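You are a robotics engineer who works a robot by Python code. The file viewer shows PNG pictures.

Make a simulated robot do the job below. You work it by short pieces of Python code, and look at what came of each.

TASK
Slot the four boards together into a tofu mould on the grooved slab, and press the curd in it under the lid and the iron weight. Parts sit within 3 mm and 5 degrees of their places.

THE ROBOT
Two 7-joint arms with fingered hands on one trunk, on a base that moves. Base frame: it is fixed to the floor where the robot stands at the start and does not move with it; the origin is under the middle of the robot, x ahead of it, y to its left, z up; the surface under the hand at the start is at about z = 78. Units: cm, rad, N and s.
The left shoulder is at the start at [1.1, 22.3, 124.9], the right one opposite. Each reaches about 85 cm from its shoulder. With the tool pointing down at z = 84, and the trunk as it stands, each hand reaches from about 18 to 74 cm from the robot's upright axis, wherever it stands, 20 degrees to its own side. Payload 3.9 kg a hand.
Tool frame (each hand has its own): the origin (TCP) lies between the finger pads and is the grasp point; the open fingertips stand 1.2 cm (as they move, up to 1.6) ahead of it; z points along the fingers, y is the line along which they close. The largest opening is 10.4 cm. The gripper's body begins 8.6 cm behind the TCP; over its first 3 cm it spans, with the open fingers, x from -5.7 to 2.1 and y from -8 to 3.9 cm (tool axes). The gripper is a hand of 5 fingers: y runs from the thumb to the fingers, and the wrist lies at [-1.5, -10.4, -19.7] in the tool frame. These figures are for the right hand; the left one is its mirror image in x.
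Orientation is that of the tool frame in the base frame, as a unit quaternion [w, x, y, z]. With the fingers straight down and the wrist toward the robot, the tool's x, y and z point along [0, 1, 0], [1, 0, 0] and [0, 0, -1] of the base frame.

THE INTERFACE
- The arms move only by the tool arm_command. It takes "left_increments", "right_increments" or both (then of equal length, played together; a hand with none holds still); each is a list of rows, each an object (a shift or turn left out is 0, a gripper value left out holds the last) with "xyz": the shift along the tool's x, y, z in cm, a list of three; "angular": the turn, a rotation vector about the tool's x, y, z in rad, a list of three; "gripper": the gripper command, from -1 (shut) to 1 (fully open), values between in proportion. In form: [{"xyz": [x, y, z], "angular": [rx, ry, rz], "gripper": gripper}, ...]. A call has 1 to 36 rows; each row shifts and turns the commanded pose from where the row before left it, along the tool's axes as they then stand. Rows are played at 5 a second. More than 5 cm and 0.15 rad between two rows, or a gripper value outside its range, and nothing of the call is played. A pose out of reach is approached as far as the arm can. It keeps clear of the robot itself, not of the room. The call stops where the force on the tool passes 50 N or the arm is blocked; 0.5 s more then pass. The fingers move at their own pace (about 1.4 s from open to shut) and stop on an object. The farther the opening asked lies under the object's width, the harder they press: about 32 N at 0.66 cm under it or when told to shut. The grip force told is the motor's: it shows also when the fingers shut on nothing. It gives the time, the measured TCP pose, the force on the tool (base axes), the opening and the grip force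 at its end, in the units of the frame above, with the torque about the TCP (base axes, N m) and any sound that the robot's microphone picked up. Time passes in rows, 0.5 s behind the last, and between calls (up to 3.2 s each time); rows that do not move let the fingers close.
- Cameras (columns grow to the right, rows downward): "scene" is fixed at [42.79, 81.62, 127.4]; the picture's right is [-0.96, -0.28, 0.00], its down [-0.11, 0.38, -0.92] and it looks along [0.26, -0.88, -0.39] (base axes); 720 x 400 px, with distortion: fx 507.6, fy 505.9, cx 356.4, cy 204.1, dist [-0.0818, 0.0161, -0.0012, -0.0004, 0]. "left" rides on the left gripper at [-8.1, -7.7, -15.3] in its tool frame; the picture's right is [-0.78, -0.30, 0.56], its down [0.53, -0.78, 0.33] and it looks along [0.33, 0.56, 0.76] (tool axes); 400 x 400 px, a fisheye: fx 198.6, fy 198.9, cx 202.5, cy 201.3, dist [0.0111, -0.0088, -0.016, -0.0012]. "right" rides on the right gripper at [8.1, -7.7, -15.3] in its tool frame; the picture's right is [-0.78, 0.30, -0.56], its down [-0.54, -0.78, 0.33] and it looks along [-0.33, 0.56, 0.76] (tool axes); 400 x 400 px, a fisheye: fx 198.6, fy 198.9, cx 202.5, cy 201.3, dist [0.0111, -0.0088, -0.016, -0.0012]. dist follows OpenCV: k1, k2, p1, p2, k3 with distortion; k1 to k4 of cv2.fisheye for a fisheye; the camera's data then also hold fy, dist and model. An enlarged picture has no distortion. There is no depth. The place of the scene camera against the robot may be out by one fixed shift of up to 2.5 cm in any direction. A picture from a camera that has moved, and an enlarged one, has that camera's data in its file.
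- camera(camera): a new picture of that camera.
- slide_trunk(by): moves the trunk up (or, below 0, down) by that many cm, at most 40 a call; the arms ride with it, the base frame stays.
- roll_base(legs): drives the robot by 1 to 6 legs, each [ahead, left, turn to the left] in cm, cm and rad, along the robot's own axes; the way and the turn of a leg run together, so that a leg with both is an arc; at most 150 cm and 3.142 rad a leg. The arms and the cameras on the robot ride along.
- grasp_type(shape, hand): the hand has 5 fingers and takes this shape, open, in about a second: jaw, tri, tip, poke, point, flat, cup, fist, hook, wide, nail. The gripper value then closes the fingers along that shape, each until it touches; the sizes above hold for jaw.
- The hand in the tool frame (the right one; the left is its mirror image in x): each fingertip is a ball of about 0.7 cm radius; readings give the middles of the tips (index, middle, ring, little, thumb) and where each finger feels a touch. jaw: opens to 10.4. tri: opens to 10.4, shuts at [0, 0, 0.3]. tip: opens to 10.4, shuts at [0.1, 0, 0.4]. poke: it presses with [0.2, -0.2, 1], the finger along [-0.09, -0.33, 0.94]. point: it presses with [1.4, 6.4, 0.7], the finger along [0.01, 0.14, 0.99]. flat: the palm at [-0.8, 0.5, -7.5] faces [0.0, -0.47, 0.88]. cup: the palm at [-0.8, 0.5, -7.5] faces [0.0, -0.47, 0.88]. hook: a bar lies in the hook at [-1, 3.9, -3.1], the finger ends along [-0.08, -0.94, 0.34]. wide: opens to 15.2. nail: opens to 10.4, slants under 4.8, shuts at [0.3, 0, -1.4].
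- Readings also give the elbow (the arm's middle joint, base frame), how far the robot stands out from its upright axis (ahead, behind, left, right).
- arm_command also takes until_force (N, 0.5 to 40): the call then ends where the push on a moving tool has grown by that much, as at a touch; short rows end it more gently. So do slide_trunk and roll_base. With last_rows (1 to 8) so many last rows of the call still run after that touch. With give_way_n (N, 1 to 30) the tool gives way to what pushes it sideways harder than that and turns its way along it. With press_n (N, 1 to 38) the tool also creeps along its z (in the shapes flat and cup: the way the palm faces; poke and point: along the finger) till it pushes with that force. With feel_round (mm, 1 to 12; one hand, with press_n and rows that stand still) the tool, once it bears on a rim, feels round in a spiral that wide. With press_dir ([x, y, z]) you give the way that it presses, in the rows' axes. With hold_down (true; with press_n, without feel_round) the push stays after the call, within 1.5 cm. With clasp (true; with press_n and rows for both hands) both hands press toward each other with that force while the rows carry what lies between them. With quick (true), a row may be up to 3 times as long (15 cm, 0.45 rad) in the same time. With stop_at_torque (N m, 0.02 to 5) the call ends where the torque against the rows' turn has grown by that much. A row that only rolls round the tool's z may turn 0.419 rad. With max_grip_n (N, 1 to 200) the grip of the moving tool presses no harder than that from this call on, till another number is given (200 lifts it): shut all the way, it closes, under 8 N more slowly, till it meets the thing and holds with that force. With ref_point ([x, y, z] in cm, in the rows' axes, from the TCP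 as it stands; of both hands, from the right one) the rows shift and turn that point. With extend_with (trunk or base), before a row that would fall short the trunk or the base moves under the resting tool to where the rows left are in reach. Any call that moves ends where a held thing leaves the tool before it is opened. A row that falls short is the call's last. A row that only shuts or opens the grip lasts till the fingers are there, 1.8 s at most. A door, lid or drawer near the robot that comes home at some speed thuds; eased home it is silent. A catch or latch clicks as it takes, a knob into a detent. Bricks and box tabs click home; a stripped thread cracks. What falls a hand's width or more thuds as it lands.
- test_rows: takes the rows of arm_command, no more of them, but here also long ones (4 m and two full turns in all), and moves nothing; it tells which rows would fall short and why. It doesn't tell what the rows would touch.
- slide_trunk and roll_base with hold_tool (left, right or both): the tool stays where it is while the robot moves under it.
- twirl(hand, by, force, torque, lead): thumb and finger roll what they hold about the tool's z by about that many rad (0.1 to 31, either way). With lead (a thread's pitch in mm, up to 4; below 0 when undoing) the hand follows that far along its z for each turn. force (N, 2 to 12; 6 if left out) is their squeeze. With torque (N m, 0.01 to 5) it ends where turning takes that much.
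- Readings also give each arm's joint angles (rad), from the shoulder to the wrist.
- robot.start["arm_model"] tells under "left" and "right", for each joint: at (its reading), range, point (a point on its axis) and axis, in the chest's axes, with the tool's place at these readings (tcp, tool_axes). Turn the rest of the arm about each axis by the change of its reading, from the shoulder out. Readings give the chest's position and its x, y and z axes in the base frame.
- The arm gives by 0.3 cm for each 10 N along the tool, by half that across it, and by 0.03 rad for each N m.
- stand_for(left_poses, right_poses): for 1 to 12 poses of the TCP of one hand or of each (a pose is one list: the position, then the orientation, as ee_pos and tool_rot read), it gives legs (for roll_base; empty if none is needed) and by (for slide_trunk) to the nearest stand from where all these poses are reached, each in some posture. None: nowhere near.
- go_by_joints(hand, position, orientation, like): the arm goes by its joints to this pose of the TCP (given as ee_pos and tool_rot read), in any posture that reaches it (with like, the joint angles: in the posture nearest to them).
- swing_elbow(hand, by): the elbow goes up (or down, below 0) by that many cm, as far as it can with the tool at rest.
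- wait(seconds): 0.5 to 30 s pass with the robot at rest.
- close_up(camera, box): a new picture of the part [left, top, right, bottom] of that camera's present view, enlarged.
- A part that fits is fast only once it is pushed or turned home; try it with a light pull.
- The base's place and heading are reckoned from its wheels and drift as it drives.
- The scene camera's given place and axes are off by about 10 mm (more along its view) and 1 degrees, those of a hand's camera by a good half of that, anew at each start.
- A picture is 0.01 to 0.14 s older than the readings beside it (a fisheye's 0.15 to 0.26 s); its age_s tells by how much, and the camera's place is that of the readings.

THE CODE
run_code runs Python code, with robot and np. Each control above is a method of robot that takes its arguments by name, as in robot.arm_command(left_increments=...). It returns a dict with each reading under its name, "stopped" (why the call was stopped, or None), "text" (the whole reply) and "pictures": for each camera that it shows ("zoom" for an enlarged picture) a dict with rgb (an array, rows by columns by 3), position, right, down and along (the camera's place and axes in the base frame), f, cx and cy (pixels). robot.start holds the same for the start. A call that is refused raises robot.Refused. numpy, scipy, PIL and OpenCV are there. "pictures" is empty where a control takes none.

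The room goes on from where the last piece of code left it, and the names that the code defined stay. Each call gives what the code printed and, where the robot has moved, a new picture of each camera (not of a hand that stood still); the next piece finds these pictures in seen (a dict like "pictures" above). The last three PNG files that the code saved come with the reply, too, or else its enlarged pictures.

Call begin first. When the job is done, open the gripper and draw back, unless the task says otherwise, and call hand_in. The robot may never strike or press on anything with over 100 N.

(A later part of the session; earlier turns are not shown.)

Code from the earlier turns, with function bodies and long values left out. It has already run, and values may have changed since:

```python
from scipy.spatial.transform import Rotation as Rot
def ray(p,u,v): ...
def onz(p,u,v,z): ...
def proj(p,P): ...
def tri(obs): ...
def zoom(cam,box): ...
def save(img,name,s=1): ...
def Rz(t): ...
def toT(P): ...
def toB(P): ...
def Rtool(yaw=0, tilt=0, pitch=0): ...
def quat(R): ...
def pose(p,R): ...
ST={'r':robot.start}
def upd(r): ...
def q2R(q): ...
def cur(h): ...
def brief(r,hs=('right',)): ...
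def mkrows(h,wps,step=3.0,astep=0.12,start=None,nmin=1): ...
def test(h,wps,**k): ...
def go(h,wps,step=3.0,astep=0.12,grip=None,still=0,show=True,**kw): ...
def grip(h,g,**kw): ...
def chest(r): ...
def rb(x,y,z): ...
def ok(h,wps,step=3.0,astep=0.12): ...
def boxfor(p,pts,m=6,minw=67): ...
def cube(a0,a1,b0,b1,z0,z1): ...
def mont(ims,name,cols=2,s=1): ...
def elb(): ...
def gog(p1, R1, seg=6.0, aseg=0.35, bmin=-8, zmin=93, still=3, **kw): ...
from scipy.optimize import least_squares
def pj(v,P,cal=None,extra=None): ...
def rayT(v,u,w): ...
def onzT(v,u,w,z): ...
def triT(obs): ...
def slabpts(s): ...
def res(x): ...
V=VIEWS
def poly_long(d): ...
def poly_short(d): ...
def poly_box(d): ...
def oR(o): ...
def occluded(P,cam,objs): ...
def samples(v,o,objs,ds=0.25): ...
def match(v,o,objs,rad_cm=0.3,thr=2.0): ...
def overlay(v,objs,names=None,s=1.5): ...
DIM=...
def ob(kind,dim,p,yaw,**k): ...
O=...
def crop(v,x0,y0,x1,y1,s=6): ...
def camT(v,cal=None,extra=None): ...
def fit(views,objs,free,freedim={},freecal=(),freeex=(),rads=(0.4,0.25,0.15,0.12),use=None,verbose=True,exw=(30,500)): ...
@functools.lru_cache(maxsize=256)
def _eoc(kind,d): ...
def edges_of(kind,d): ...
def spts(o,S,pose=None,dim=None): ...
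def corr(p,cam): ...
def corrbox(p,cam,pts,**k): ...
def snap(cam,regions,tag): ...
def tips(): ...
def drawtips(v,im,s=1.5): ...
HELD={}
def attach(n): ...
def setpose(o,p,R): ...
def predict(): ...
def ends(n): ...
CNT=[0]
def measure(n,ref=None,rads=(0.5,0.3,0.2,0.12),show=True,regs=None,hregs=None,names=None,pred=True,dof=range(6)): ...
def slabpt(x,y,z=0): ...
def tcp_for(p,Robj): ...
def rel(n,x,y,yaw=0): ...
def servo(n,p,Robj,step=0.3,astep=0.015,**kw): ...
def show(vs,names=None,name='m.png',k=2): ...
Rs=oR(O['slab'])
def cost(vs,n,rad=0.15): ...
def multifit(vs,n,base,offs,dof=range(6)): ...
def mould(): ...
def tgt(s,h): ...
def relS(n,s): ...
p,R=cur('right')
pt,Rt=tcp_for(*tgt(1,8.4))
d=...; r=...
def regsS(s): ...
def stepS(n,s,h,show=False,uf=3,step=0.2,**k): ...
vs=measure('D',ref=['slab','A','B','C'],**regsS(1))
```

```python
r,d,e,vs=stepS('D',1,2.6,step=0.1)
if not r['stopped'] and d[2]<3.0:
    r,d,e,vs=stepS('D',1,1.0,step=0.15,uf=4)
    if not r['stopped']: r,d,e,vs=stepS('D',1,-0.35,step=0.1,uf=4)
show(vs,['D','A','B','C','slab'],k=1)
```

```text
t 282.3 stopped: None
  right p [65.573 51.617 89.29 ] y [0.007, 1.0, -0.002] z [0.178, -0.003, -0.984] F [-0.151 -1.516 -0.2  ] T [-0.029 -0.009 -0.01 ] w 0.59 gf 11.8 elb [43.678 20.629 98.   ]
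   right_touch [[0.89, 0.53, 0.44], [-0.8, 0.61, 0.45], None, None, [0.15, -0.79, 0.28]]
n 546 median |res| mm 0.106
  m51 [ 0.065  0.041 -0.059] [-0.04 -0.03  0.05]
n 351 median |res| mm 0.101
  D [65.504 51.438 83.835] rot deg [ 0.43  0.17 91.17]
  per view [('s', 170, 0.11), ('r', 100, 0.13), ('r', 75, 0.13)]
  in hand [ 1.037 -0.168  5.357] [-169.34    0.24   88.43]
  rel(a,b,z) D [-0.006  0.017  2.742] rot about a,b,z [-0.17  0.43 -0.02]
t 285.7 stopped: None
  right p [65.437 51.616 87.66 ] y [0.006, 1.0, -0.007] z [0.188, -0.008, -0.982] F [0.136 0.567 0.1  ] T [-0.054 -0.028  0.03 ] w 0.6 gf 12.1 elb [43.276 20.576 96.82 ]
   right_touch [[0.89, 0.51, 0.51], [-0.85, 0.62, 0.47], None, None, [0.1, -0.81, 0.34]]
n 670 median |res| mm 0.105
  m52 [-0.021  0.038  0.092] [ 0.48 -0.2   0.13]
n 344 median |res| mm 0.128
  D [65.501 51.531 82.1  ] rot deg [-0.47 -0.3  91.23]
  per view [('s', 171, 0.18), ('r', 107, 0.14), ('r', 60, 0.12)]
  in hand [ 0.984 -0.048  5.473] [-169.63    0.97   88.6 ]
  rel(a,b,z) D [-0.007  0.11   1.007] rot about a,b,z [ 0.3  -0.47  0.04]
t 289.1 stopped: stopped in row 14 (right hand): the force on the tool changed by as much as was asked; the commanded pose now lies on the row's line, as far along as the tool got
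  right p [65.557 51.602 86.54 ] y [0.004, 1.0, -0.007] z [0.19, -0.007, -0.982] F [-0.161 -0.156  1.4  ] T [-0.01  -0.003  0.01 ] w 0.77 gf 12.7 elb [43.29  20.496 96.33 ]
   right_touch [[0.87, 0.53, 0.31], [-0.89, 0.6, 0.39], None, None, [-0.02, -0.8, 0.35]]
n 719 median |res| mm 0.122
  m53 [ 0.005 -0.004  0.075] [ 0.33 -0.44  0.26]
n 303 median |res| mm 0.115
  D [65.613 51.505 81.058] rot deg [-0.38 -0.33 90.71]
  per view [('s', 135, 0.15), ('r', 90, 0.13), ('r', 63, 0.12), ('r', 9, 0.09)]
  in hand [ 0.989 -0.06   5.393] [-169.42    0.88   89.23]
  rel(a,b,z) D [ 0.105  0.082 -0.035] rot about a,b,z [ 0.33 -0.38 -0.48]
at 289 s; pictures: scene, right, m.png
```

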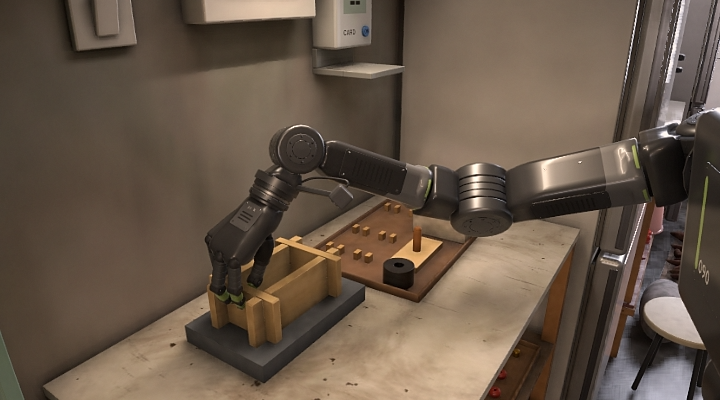

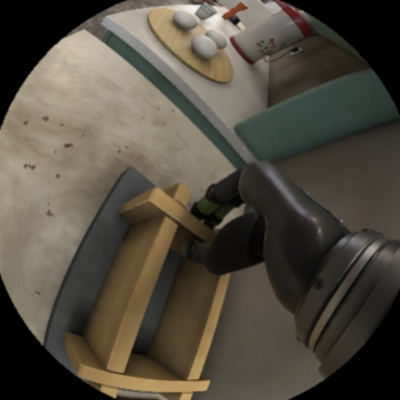

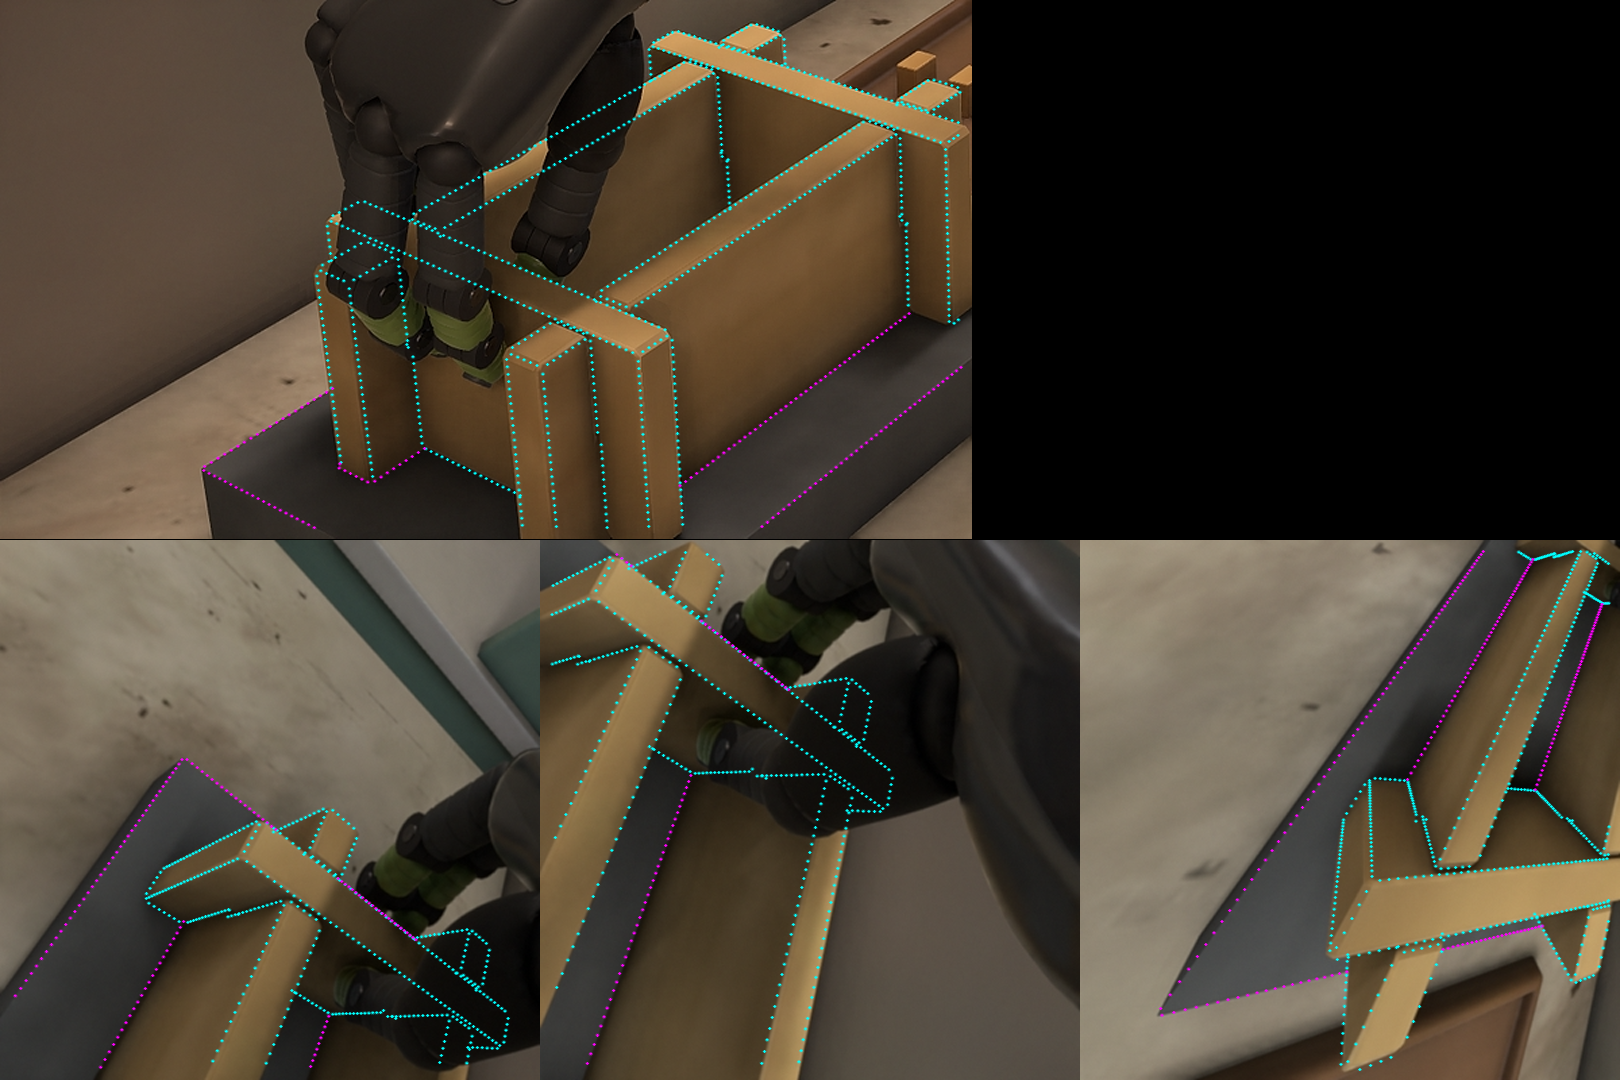

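```python
r=grip('right',-0.65); r=grip('right',-0.4); HELD.clear()
p,R=cur('right')
r=go('right',[(p+[0,0,5.5],R)],step=0.7,still=2,until_force=4)
assert not r['stopped']
gog([65,42,95],Rtool(45,-5)) and gog([66,34,95],Rtool(0,0))
def checkmould(extra=()):
    CNT[0]+=1; tag='m%d'%CNT[0]
    rg=[[slabpt(x,y,z) for x in(-7,7) for y in(3,12.5) for z in(0,7)],[slabpt(x,y,z) for x in(-7,7) for y in(-3,-12.5) for z in(0,7)]]
    _,a=snap('scene',rg,tag); _,b=snap('right',rg,tag); vs=a+b
    fit(b,O,{},freeex=[tag],use=['slab','A','B'],rads=(0.3,0.2,0.12),exw=(15,300))
    fit(vs,O,{k:range(6) for k in 'ABCD'},rads=(0.25,0.15,0.12))
    rel('A',-3.905,0); rel('B',3.905,0); rel('C',0,-7.24,90); rel('D',0,7.24,90)
    show(vs,['A','B','C','D','slab']+list(extra)); return vs
VM=checkmould()
```

```text
t 290.9 stopped: None
  right p [65.601 51.595 86.5  ] y [0.004, 1.0, -0.007] z [0.19, -0.007, -0.982] F [ 0.035  0.221 -0.3  ] T [-0.041  0.029  0.04 ] w 1.82 gf 0.0 elb [43.29  20.496 96.33 ]
t 292.1 stopped: None
  right p [65.592 51.592 86.5  ] y [0.004, 1.0, -0.007] z [0.19, -0.007, -0.982] F [ 0.15  -0.477 -0.7  ] T [ 0.028 -0.023 -0.01 ] w 3.08 gf 0.0 elb [43.29  20.496 96.33 ]
t 294.8 stopped: None
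  right p [65.634 51.626 91.99 ] y [0.012, 1.0, -0.011] z [0.185, -0.013, -0.983] F [-0.472  0.166  0.7  ] T [0.023 0.028 0.02 ] w 3.08 gf 0.0 elb [44.169 21.266 99.17 ]
t 298.3 stopped: None
  right p [64.916 42.162 95.28 ] y [0.705, 0.709, -0.002] z [0.059, -0.062, -0.996] F [ 0.15  -0.477 -0.8  ] T [ 0.038 -0.02  -0.01 ] w 3.08 gf 0.0 elb [43.858 14.573 96.9  ]
t 301.7 stopped: None
  right p [66.268 33.718 94.95 ] y [1.0, 0.002, 0.002] z [0.002, -0.001, -1.0] F [-0.747  0.708  0.   ] T [0.038 0.012 0.   ] w 3.08 gf 0.0 elb [43.244 12.23  95.53 ]
n 828 median |res| mm 0.127
  m54 [ 0.074  0.004 -0.01 ] [-0.21 -0.18 -0.01]
n 2153 median |res| mm 0.083
  A [61.81 44.25 80.34] rot deg [-0.   -0.5   1.29]
  B [69.618 44.343 80.308] rot deg [-0.02 -0.3   1.17]
  C [65.872 36.89  81.133] rot deg [-0.1   1.72 91.1 ]
  D [65.598 51.497 81.09 ] rot deg [-0.1   0.16 90.71]
  rel A [ 0.062  0.159 -0.753] [-0.   -0.5   0.18]
  rel B [ 0.06   0.1   -0.785] [-0.02 -0.3   0.06]
  rel C [ 0.076 -0.039  0.04 ] [-0.1   1.72 -0.01]
  rel D [ 0.085  0.09  -0.003] [-0.1   0.16 -0.4 ]
at 302 s; pictures: scene, right, m.png
```

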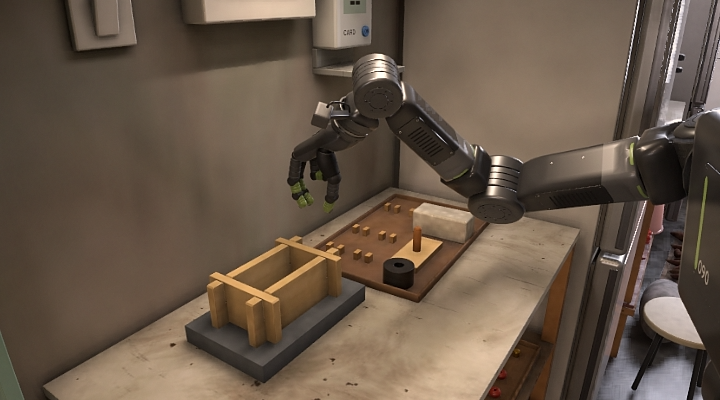

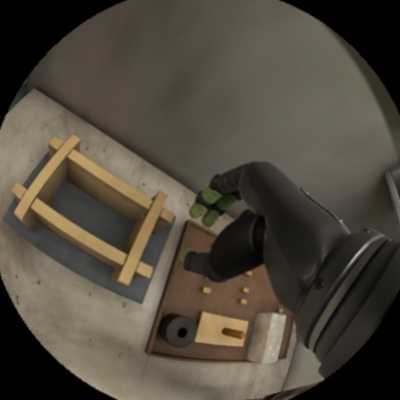

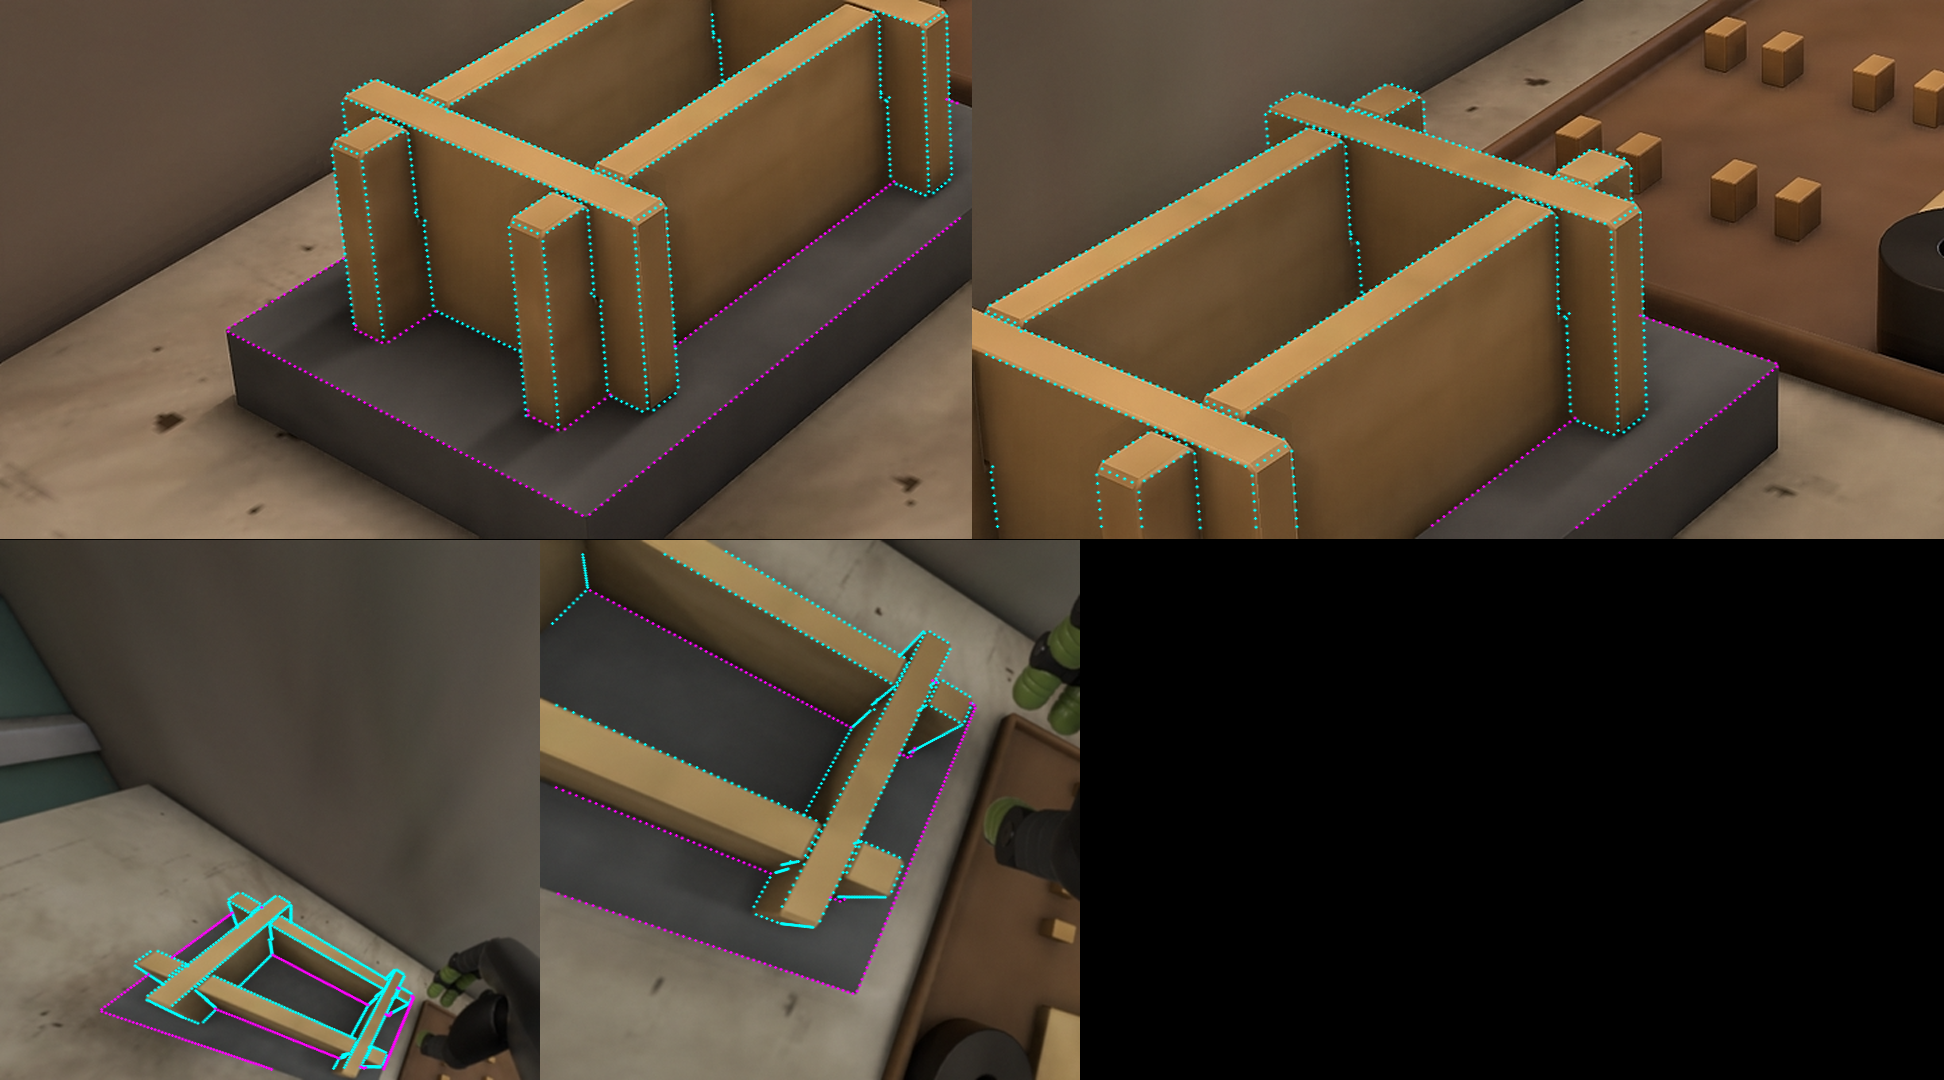

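```python
AM=robot.start['arm_model']['right']
def fk(q,chest=None):
    r=ST['r']; cp=np.array(r['chest position']); ca=np.array(r['chest axes']).T
    R=np.eye(3); t=np.zeros(3); pts=[]
    for i in range(7):
        pnt=np.array(AM['point'][i]); ax=np.array(AM['axis'][i]); ax=ax/np.linalg.norm(ax)
        pts.append(R@pnt+t); Ri=Rot.from_rotvec(ax*(q[i]-AM['at'][i])).as_matrix()
        t=t+R@(pnt-Ri@pnt); R=R@Ri
    p=R@np.array(AM['tcp'])+t; Rt=R@np.array(AM['tool_axes']).T
    return toT(cp+ca@p), ca@Rt, toT(cp+np.array(pts)@ca.T)
q=np.array(ST['r']['right_joint angles']); p_,R_,pts=fk(q); print(p_,cur('right')[0],pts[3],elb(),pts[1],q)
LO,HI=np.array(AM['range']).T
def iks(p,R,n=60,seed=0):
    rng=np.random.default_rng(seed); out=[]
    for k in range(n):
        def f(q):
            a,b,_=fk(q); return np.r_[a-p,30*Rot.from_matrix(R.T@b).as_rotvec()]
        q0=np.clip(np.array(ST['r']['right_joint angles'])+rng.normal(0,0.8,7),LO+0.1,HI-0.1)
        s=least_squares(f,q0,bounds=(LO+0.04,HI-0.04),max_nfev=40)
        if s.cost<0.01: out.append((s.x,fk(s.x)[2][3]))
    return out
for yaw in (93.8,-86.2):
    sols=iks(np.array([58.25,1.2,83.7]),Rtool(yaw),40); print(yaw,len(sols))
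    for q_,e_ in sorted(sols,key=lambda s:s[1][2])[::max(1,len(sols)//10)]: print('  ',q_.round(2),e_.round(1))
```

```text
[65.96  33.6   95.074] [66.268 33.718 94.95 ] [43.213 12.129 95.601] [43.244 12.23  95.53 ] [ 13.05   14.931 108.241] [ 1.216  0.408 -0.583  1.625  0.426 -1.895  0.778]
93.8 17
   [ 0.66  0.92  0.13  1.26  1.44 -1.97 -1.39] [32.2 -6.5 92.4]
   [ 0.65  0.98  0.06  1.26  1.52 -1.91 -1.39] [31.8 -7.7 93.6]
   [ 0.65  0.99  0.04  1.26  1.54 -1.89 -1.39] [31.7 -8.  93.8]
   [ 0.68  1.15 -0.21  1.26  1.75 -1.73 -1.4 ] [ 30.7 -10.5  97.5]
   [ 0.74  1.22 -0.37  1.26  1.86 -1.65 -1.42] [ 30.5 -11.5  99.5]
   [ 0.75  1.23 -0.39  1.26  1.87 -1.64 -1.42] [ 30.5 -11.6  99.7]
   [ 0.77  1.25 -0.45  1.26  1.9  -1.62 -1.43] [ 30.4 -11.8 100.3]
   [ 0.86  1.29 -0.62  1.26  1.97 -1.56 -1.45] [ 30.3 -12.2 101.9]
   [ 0.88  1.3  -0.64  1.26  1.99 -1.56 -1.45] [ 30.3 -12.3 102.1]
   [ 0.95  1.32 -0.75  1.26  2.02 -1.53 -1.47] [ 30.3 -12.5 102.9]
   [ 1.11  1.35 -0.98  1.26  2.1  -1.48 -1.49] [ 30.4 -12.7 104.4]
   [ 1.17  1.36 -1.06  1.26  2.12 -1.47 -1.5 ] [ 30.4 -12.7 104.8]
   [ 1.18  1.36 -1.08  1.26  2.12 -1.47 -1.5 ] [ 30.4 -12.7 104.9]
   [ 1.22  1.36 -1.13  1.26  2.14 -1.46 -1.51] [ 30.4 -12.8 105.2]
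   [ 1.25  1.37 -1.16  1.26  2.14 -1.45 -1.51] [ 30.4 -12.8 105.3]
   [ 1.35  1.38 -1.29  1.26  2.17 -1.43 -1.52] [ 30.4 -12.8 106. ]
   [ 1.72  1.38 -1.76  1.25  2.28 -1.37 -1.57] [ 30.7 -12.7 108.1]
-86.2 22
   [ 0.79  0.06  0.48  1.75 -0.98 -1.96  0.78] [34.4 18.9 83.6]
   [ 0.8   0.04  0.5   1.75 -1.01 -1.95  0.77] [34.4 19.5 83.7]
   [ 0.81  0.01  0.53  1.75 -1.04 -1.92  0.75] [34.5 20.3 84. ]
   [ 0.82  0.01  0.54  1.75 -1.05 -1.91  0.75] [34.6 20.7 84.1]
   [ 0.82  0.    0.54  1.75 -1.05 -1.9   0.74] [34.6 20.8 84.2]
   [ 0.87 -0.08  0.63  1.75 -1.14 -1.82  0.7 ] [34.9 23.4 85.3]
   [ 1.42  1.22 -1.38  1.75  0.98 -1.96  2.26] [ 34.5  -9.7 105.1]
   [ 1.44  1.22 -1.4   1.75  0.99 -1.96  2.26] [ 34.5  -9.7 105.3]
   [ 1.48  1.22 -1.44  1.75  1.   -1.95  2.27] [ 34.6  -9.7 105.6]
   [ 1.51  1.22 -1.49  1.75  1.02 -1.94  2.28] [ 34.6  -9.7 106. ]
   [ 1.93  1.19 -2.01  1.75 -1.98  1.79 -0.78] [ 35.2  -9.2 110.6]
at 302 s; pictures: none, as the robot has not moved
```

```python
def samples(v,o,objs,ds=0.25):
    cam,_=camT(v); R=oR(o); c=(cam-o['pose'][:3])@R; E,_=edges_of(o['kind'],DIM[o['dim']]); ch=o.get('ch',0.1); rd=o.get('round'); S=[]
    for k,(p,q,n1,n2) in enumerate(E):
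        Ln=np.linalg.norm(q-p); mg=0.15+(rd or ch)
        if Ln<2*mg+0.1: continue
        for s in np.linspace(mg/Ln,1-mg/Ln,max(2,int(Ln/ds))):
            X=p+(q-p)*s; w=c-X; w/=np.linalg.norm(w); a,b=w@n1,w@n2
            if a<=0 and b<=0: continue
            if a>0 and b>0:
                if rd: continue
                off=-ch/2*(n1+n2); sil=0
            else:
                m1,m2=(n2,n1) if a<b else (n1,n2)
                if rd:
                    m=max(a,b)*m2-min(a,b)*m1; m/=np.linalg.norm(m); off=rd*(m-m1-m2)
                else: off=-ch*m1 if a+b>0 else -ch*m2
                sil=1
            if not sil and min(a,b)<0.12: continue
            S.append((k,s,*off,sil))
    if not S: return np.zeros((0,6))
    S=np.array(S); P,Tn=spts(o,S)
    uv=pj(v,P); Hh,Ww=v['rgb'].shape[:2]; oo,Rc=camT(v)
    g=(uv[:,0]>8)&(uv[:,0]<Ww-8)&(uv[:,1]>8)&(uv[:,1]<Hh-8)&((P-oo)@Rc[:,2]>0)
    g&=~occluded(P,cam,[x for x in objs if not(rd and x is o)])
    return S[g]
O['curd']['round']=0.5
r=grip('right',0.5)
gog([60,24,93],Rtool(50),bmin=-13) and gog([58.3,18,92],Rtool(93.8),bmin=-13)
CNT[0]+=1; tg1='m%d'%CNT[0]; _,c1=snap('right',[cube(52,62,7,20,78.7,85)],tg1)
gog([58.3,5,91],Rtool(93.8),bmin=-13.5)
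CNT[0]+=1; tg2='m%d'%CNT[0]; _,c2=snap('right',[cube(51.5,65,-2,4.5,78.7,84),cube(52,62,7,20,78.7,85)],tg2); _,c3=snap('scene',[cube(51.5,65,-2,4.5,78.7,84)],tg2)
fit(c2[1:],O,{},freeex=[tg2],use=['lid'],rads=(0.3,0.2,0.12),exw=(15,300))
show(c3+c2+c1,['curd','lid'],k=1)
```

```text
t 303.1 stopped: None
  right p [66.262 33.737 94.95 ] y [1.0, 0.002, 0.002] z [0.002, -0.001, -1.0] F [-0.763 -0.241  0.4  ] T [0.007 0.013 0.   ] w 7.9 gf 0.1 elb [43.244 12.23  95.53 ]
t 307.7 stopped: None
  right p [59.964 23.981 92.99 ] y [0.647, 0.763, -0.002] z [-0.0, -0.002, -1.0] F [-0.101 -0.346 -0.3  ] T [-0.016 -0.016  0.   ] w 7.9 gf 0.1 elb [37.348 -2.757 95.06 ]
t 311.6 stopped: None
  right p [58.202 17.963 91.88 ] y [-0.067, 0.998, 0.002] z [-0.0, 0.002, -1.0] F [-0.998  0.839  0.1  ] T [-0.016  0.016  0.02 ] w 7.9 gf 0.1 elb [36.853 -3.783 96.06 ]
t 314.3 stopped: None
  right p [58.307  4.795 91.06 ] y [-0.067, 0.998, 0.0] z [0.0, 0.0, -1.0] F [ 0.908 -0.552  0.   ] T [-0.01  -0.003  0.02 ] w 7.92 gf 0.2 elb [32.541 -9.893 99.03 ]
n 159 median |res| mm 0.03
  m56 [-0.098 -0.148  0.001] [-0.13  0.02  0.  ]
at 314 s; pictures: scene, right, m.png
```

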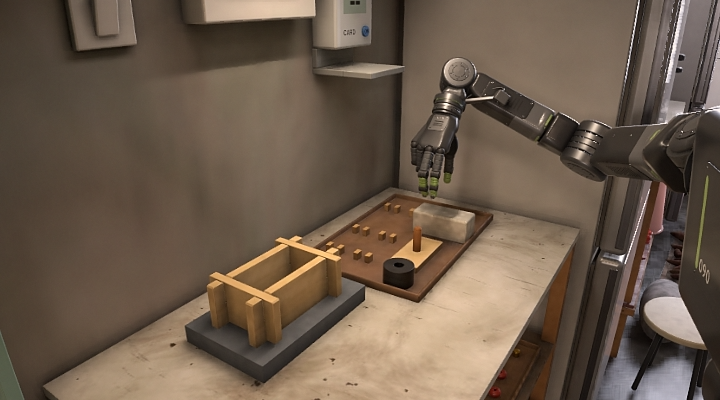

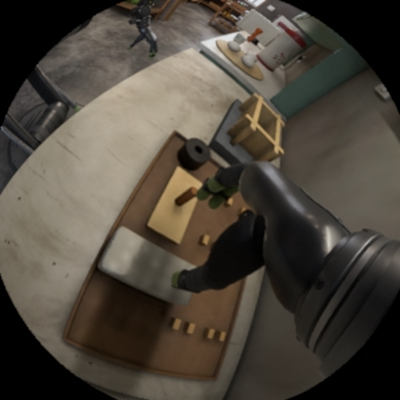

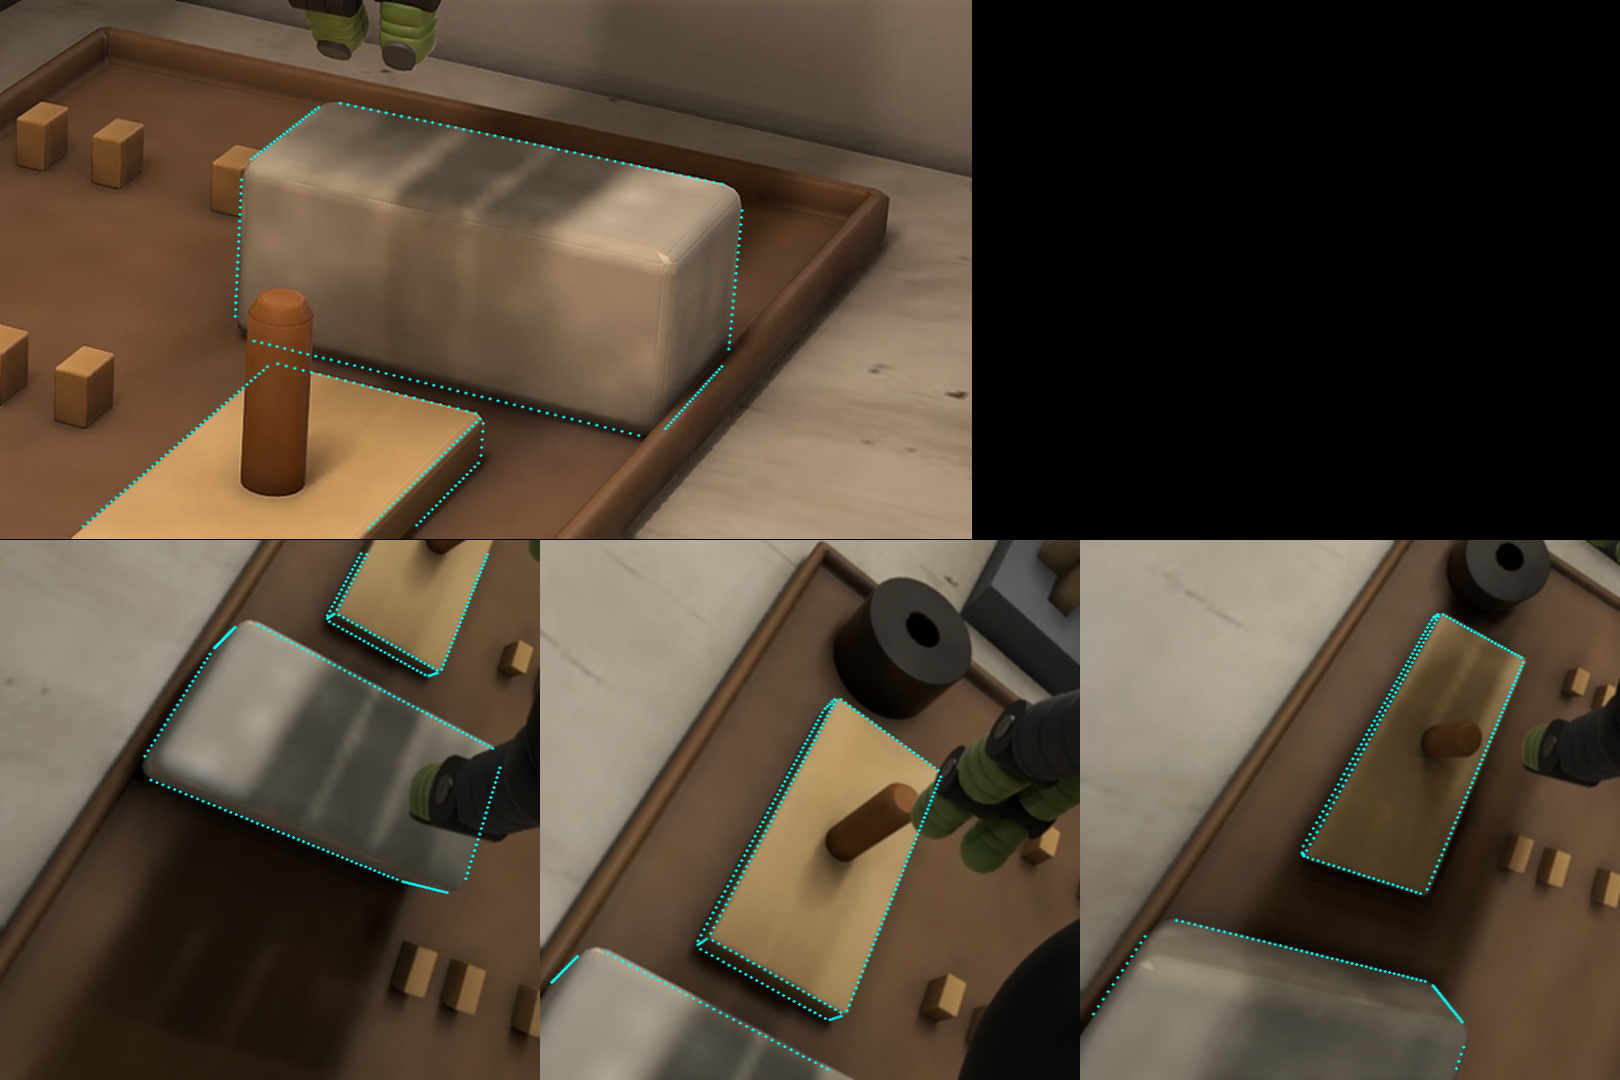

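```python
fit(c1,O,{},freeex=[tg1],use=['lid'],rads=(0.3,0.2,0.12),exw=(15,300))
O['curd']['pose'][2]=78.8; DIM['curd'][2]-=0.08
fit(c1+c2+c3+[V[16],V[24]],O,{'curd':[0,1,2,5]},{'curd':range(3)},rads=(0.25,0.15,0.12))
pK=O['curd']['pose'][:3].copy(); yK=np.degrees(O['curd']['pose'][5]); ztop=pK[2]+DIM['curd'][2]; print(ztop)
tK=np.array([pK[0]+0.08,pK[1]+0.12,ztop-1.0+0.35])
r=go('right',[(tK+[0,0,3.2],Rtool(yK))],step=1.0,still=2)
r=go('right',[(tK,Rtool(yK))],step=0.4,until_force=3,still=2)
CNT[0]+=1; tag='m%d'%CNT[0]
p,o=snap('scene',[cube(52,65,-4,6,79,88)],tag); p2,o2=snap('right',[cube(51,63,-4,6,79,85)],tag)
mont([np.hstack([drawtips(v,overlay(v,O,['curd']))[:598] for v in o+o2])],'m.png',1)
```

```text
n 136 median |res| mm 0.082
  m55 [-0.023 -0.003 -0.263] [ 0.21  0.   -0.03]
n 692 median |res| mm 0.085
  curd [58.22   1.274 78.823] rot deg [ 0.    0.   93.74]
  curd [12.274  5.716  5.306]
84.12867123524993
t 316.0 stopped: None
  right p [58.153  1.36  86.59 ] y [-0.067, 0.998, 0.0] z [0.0, 0.0, -1.0] F [-0.01  -0.632  0.5  ] T [-0.019 -0.006 -0.01 ] w 7.92 gf 0.1 elb [ 31.177 -10.889  98.57 ]
t 318.2 stopped: None
  right p [58.389  1.34  83.43 ] y [-0.067, 0.998, 0.0] z [0.0, 0.0, -1.0] F [-0.221  0.035  0.1  ] T [ 0.006 -0.019  0.03 ] w 7.92 gf 0.1 elb [ 30.668 -10.536  98.09 ]
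at 318 s; pictures: scene, right, m.png
```

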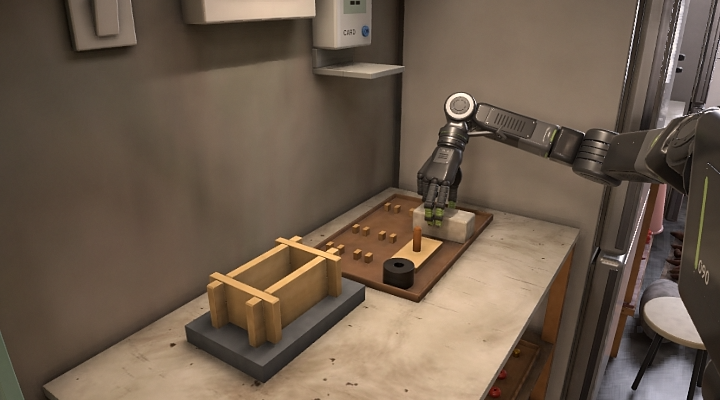

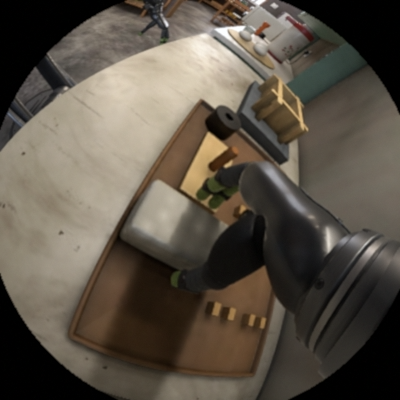

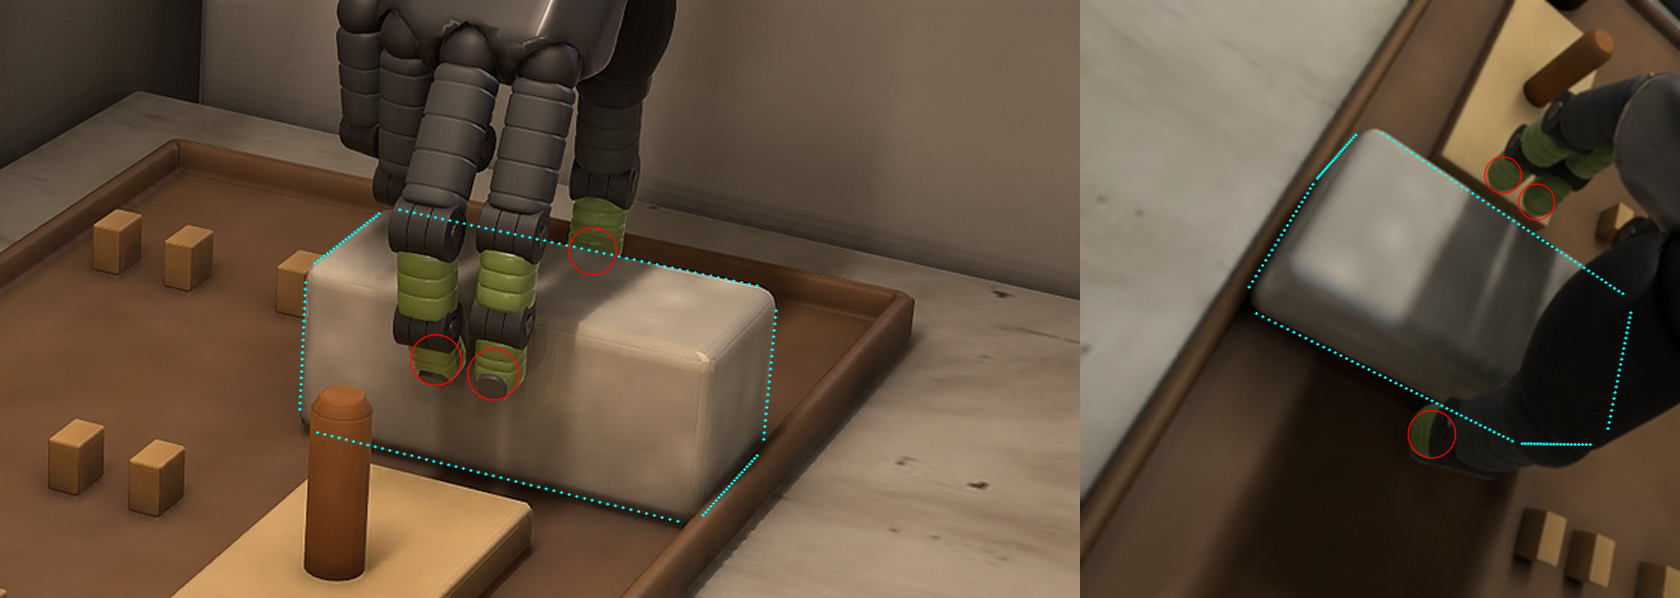

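```python
r=grip('right',0.25); r=grip('right',-1,max_grip_n=7)
r=upd(robot.wait(seconds=1.0)); brief(r); print(r['right_fingertips'])
attach('curd'); print(HELD['t']); p,R=cur('right')
r=go('right',[(p+[0,0,0.9],R)],step=0.15,still=5); print(r.get('right_mean force'),r['right_fingertips'])
KR=dict(regs=[cube(52,65,-4,6,79,88)],hregs=[cube(51,63,-4,6,79,85),cube(52,62,7,20,78.7,83)])
vs=measure('curd',ref=['lid'],**KR)
```

```text
t 319.6 stopped: None
  right p [58.389  1.34  83.44 ] y [-0.067, 0.998, 0.0] z [0.0, 0.0, -1.0] F [-0.387 -0.436  0.2  ] T [-0.041 -0.002 -0.09 ] w 6.56 gf 0.1 elb [ 30.668 -10.536  98.09 ]
t 321.3 stopped: None
  right p [58.305  1.607 83.4  ] y [-0.067, 0.998, 0.0] z [0.0, 0.0, -1.0] F [-0.652  0.738 -0.7  ] T [ 0.002 -0.041 -0.03 ] w 5.2 gf 7.3 elb [ 30.668 -10.536  98.09 ]
   right_touch [[0.84, 2.67, 0.39], [-0.96, 2.68, 0.33], None, None, [0.07, -3.02, 0.26]]
t 322.3 stopped: None
  right p [58.308  1.598 83.4  ] y [-0.067, 0.998, 0.0] z [0.0, 0.0, -1.0] F [-0.225  1.712  0.4  ] T [0.041 0.002 0.01 ] w 5.2 gf 7.0 elb [ 30.668 -10.536  98.09 ]
   right_touch [[0.89, 2.61, 0.41], [-0.88, 2.67, 0.38], None, None, [-0.04, -2.96, 0.23]]
[[0.91, 3.25, 0.36], [-0.97, 3.22, 0.34], [-2.51, -0.43, -6.5], [-3.73, -0.52, -7.12], [0.07, -3.44, 0.33]]
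[ 0.11  -0.317  4.577]
t 325.4 stopped: None
  right p [58.376  1.483 84.36 ] y [-0.067, 0.998, -0.0] z [-0.002, -0.0, -1.0] F [-0.236 -0.913 -3.4  ] T [ 0.023  0.028 -0.04 ] w 5.19 gf 6.5 elb [ 30.818 -10.782  98.28 ]
   right_touch [[0.92, 2.69, 0.31], [-0.97, 2.74, 0.38], None, None, [-0.01, -3.04, 0.25]]
[-0.02, -0.14, -3.69] [[0.91, 3.25, 0.36], [-0.97, 3.22, 0.34], [-2.51, -0.43, -6.5], [-3.73, -0.52, -7.12], [0.02, -3.54, 0.33]]
n 182 median |res| mm 0.243
  m58 [ 0.075 -0.017 -0.074] [-0.14 -0.22  0.34]
n 233 median |res| mm 0.159
  curd [58.33   1.17  79.679] rot deg [-1.25 -0.77 93.32]
  per view [('s', 107, 0.36), ('r', 82, 0.12), ('r', 38, 0.07)]
  in hand [ 0.058 -0.308  4.681] [178.64   0.78  90.51]
at 325 s; pictures: scene, right, m58.png
```

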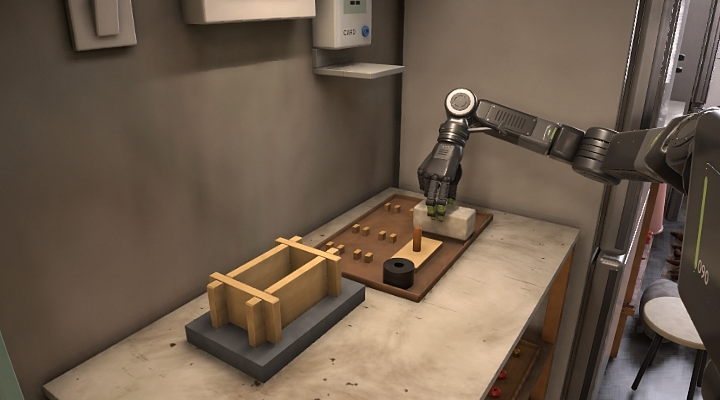

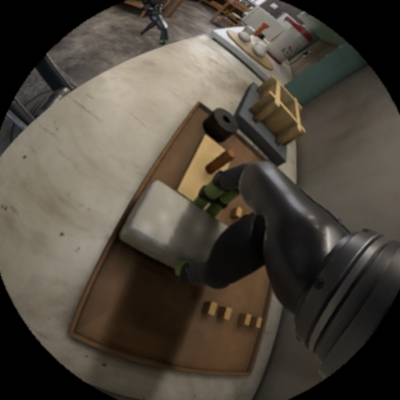

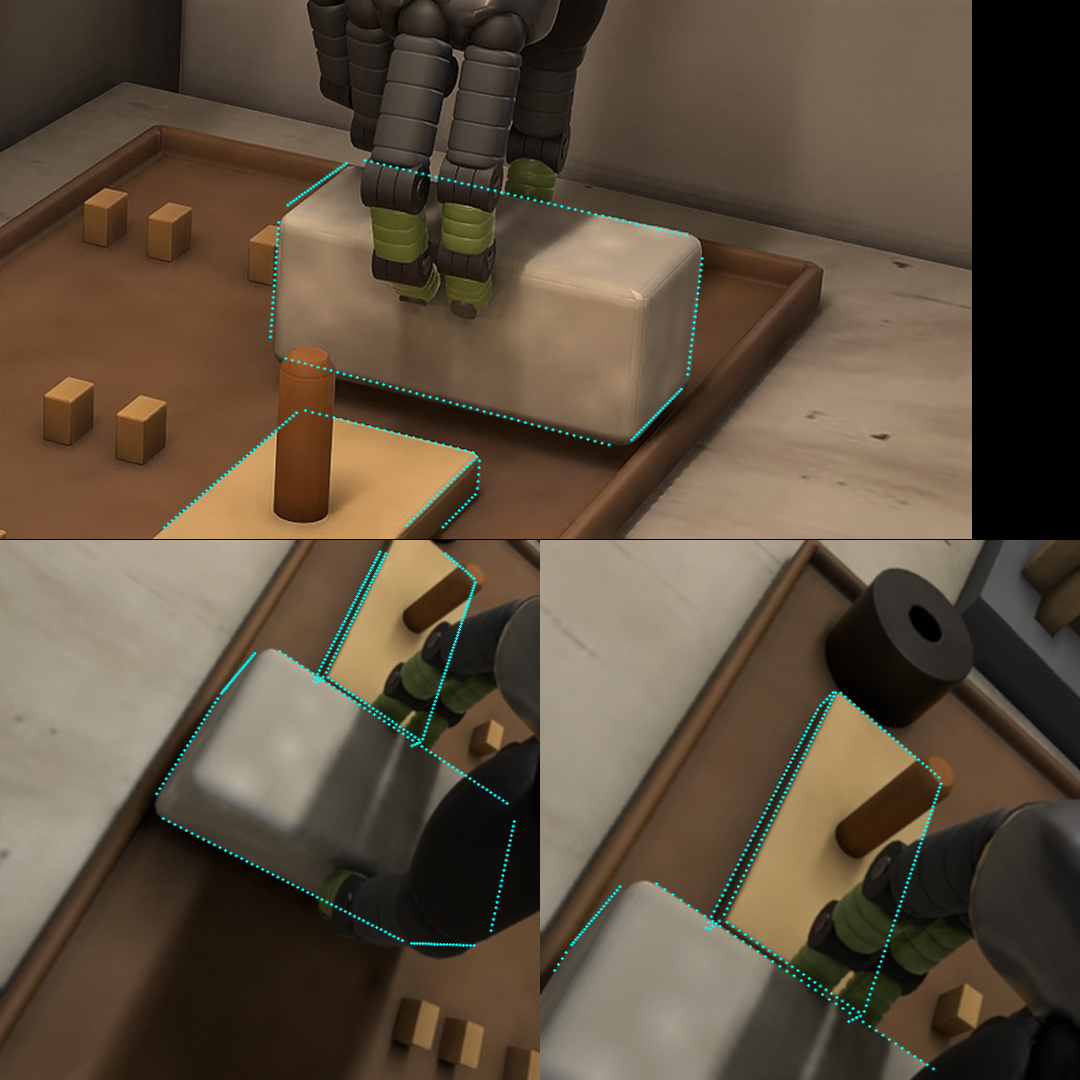

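```python
t0_=HELD['t'].copy()
r=upd(robot.wait(seconds=3)); vs=measure('curd',show=False,**KR); print('creep',HELD['t']-t0_)
assert abs(HELD['t'][2]-t0_[2])<0.15
p,R=cur('right')
r=go('right',[(p+[0,0,7.3],R)],step=0.7,until_force=6); assert not r['stopped']
r=go('right',[([59,10,93],R),([60,20,94.3],R)],step=1.0); assert not r['stopped']
r=go('right',[([62,28,94.3],Rtool(1.1))],step=1.0,astep=0.07); assert not r['stopped']
def inner():
    c=[]
    for n in 'AB': c.append(O[n]['pose'][:3]+oR(O[n])@[0,0,4.5])
    for n in 'CD': c.append(O[n]['pose'][:3]+oR(O[n])@[0,0,3.5])
    return (np.array(c)-slabpt(0,0))@Rs
print(inner())
pt,Rt=tcp_for(slabpt(0.03,0.05,8.0),Rs); print(pt)
r=go('right',[(pt+[0,0,0.4],Rt),(pt,Rt)],step=1.0,still=4)
KM=dict(regs=[[slabpt(x,y,z) for x in(-6,6) for y in(-9,9) for z in(3,13.5)]],hregs=[[slabpt(x,y,z) for x in(-7,5) for y in(2,12) for z in(2,13)],[slabpt(x,y,z) for x in(-8,3) for y in(-11,2) for z in(0,12)]])
vs=measure('curd',ref=['slab','A','B','C','D'],**KM); rel('curd',0,0)
```

```text
n 271 median |res| mm 0.068
  curd [58.161  1.228 79.638] rot deg [ 0.3  -0.32 93.57]
  per view [('s', 148, 0.06), ('r', 83, 0.08), ('r', 34, 0.05)]
  in hand [ 0.234 -0.23   4.732] [-179.7     0.32   90.26]
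creep [0.176 0.077 0.051]
t 331.8 stopped: None
  right p [58.543  1.451 91.49 ] y [-0.067, 0.998, 0.0] z [0.0, 0.0, -1.0] F [ 0.376 -0.196 -5.   ] T [ 0.019 -0.026 -0.01 ] w 5.18 gf 7.3 elb [ 32.365 -10.367 100.92 ]
   right_touch [[0.89, 2.72, 0.36], [-0.91, 2.72, 0.34], None, None, [0.02, -3.01, 0.32]]
t 336.5 stopped: None
  right p [60.021 19.942 94.39 ] y [-0.067, 0.998, -0.0] z [-0.002, -0.0, -1.0] F [-0.517 -0.687 -4.4  ] T [-0.013  0.007  0.   ] w 5.19 gf 6.8 elb [39.169 -2.413 98.41 ]
   right_touch [[0.94, 2.77, 0.39], [-0.91, 2.7, 0.44], None, None, [0.09, -2.97, 0.44]]
t 341.8 stopped: None
  right p [61.729 28.061 94.56 ] y [1.0, 0.014, -0.003] z [-0.003, -0.008, -1.0] F [ 0.763  0.241 -3.7  ] T [ 0.007  0.013 -0.02 ] w 5.19 gf 7.2 elb [41.5   3.26 97.06]
   right_touch [[0.92, 2.73, 0.42], [-0.9, 2.8, 0.42], None, None, [-0.05, -3.04, 0.45]]
[[-3.882  0.159  3.747]
 [ 3.942  0.101  3.715]
 [ 0.069 -7.174  3.538]
 [ 0.079  7.34   3.497]]
[65.945 44.013 93.825]
t 346.7 stopped: None
  right p [66.055 43.937 93.71 ] y [1.0, 0.024, -0.004] z [-0.004, 0.001, -1.0] F [ 0.717 -0.613 -3.3  ] T [-0.017 -0.047  0.01 ] w 5.16 gf 6.7 elb [44.617 17.486 99.57 ]
   right_touch [[0.79, 2.66, 0.36], [-0.91, 2.67, 0.57], None, None, [0.1, -3.04, 0.39]]
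n 865 median |res| mm 0.128
  m60 [-0.101  0.109 -0.089] [-0.09 -0.12  0.  ]
n 303 median |res| mm 0.114
  curd [65.885 44.1   88.867] rot deg [0.09 0.62 0.6 ]
  per view [('s', 148, 0.15), ('r', 81, 0.15), ('r', 68, 0.1)]
  in hand [ 0.163 -0.145  4.844] [-179.95   -0.37   90.8 ]
  rel curd [ 0.229 -0.071  7.774] [ 0.09  0.62 -0.51]
at 347 s; pictures: scene, right, m60.png
```

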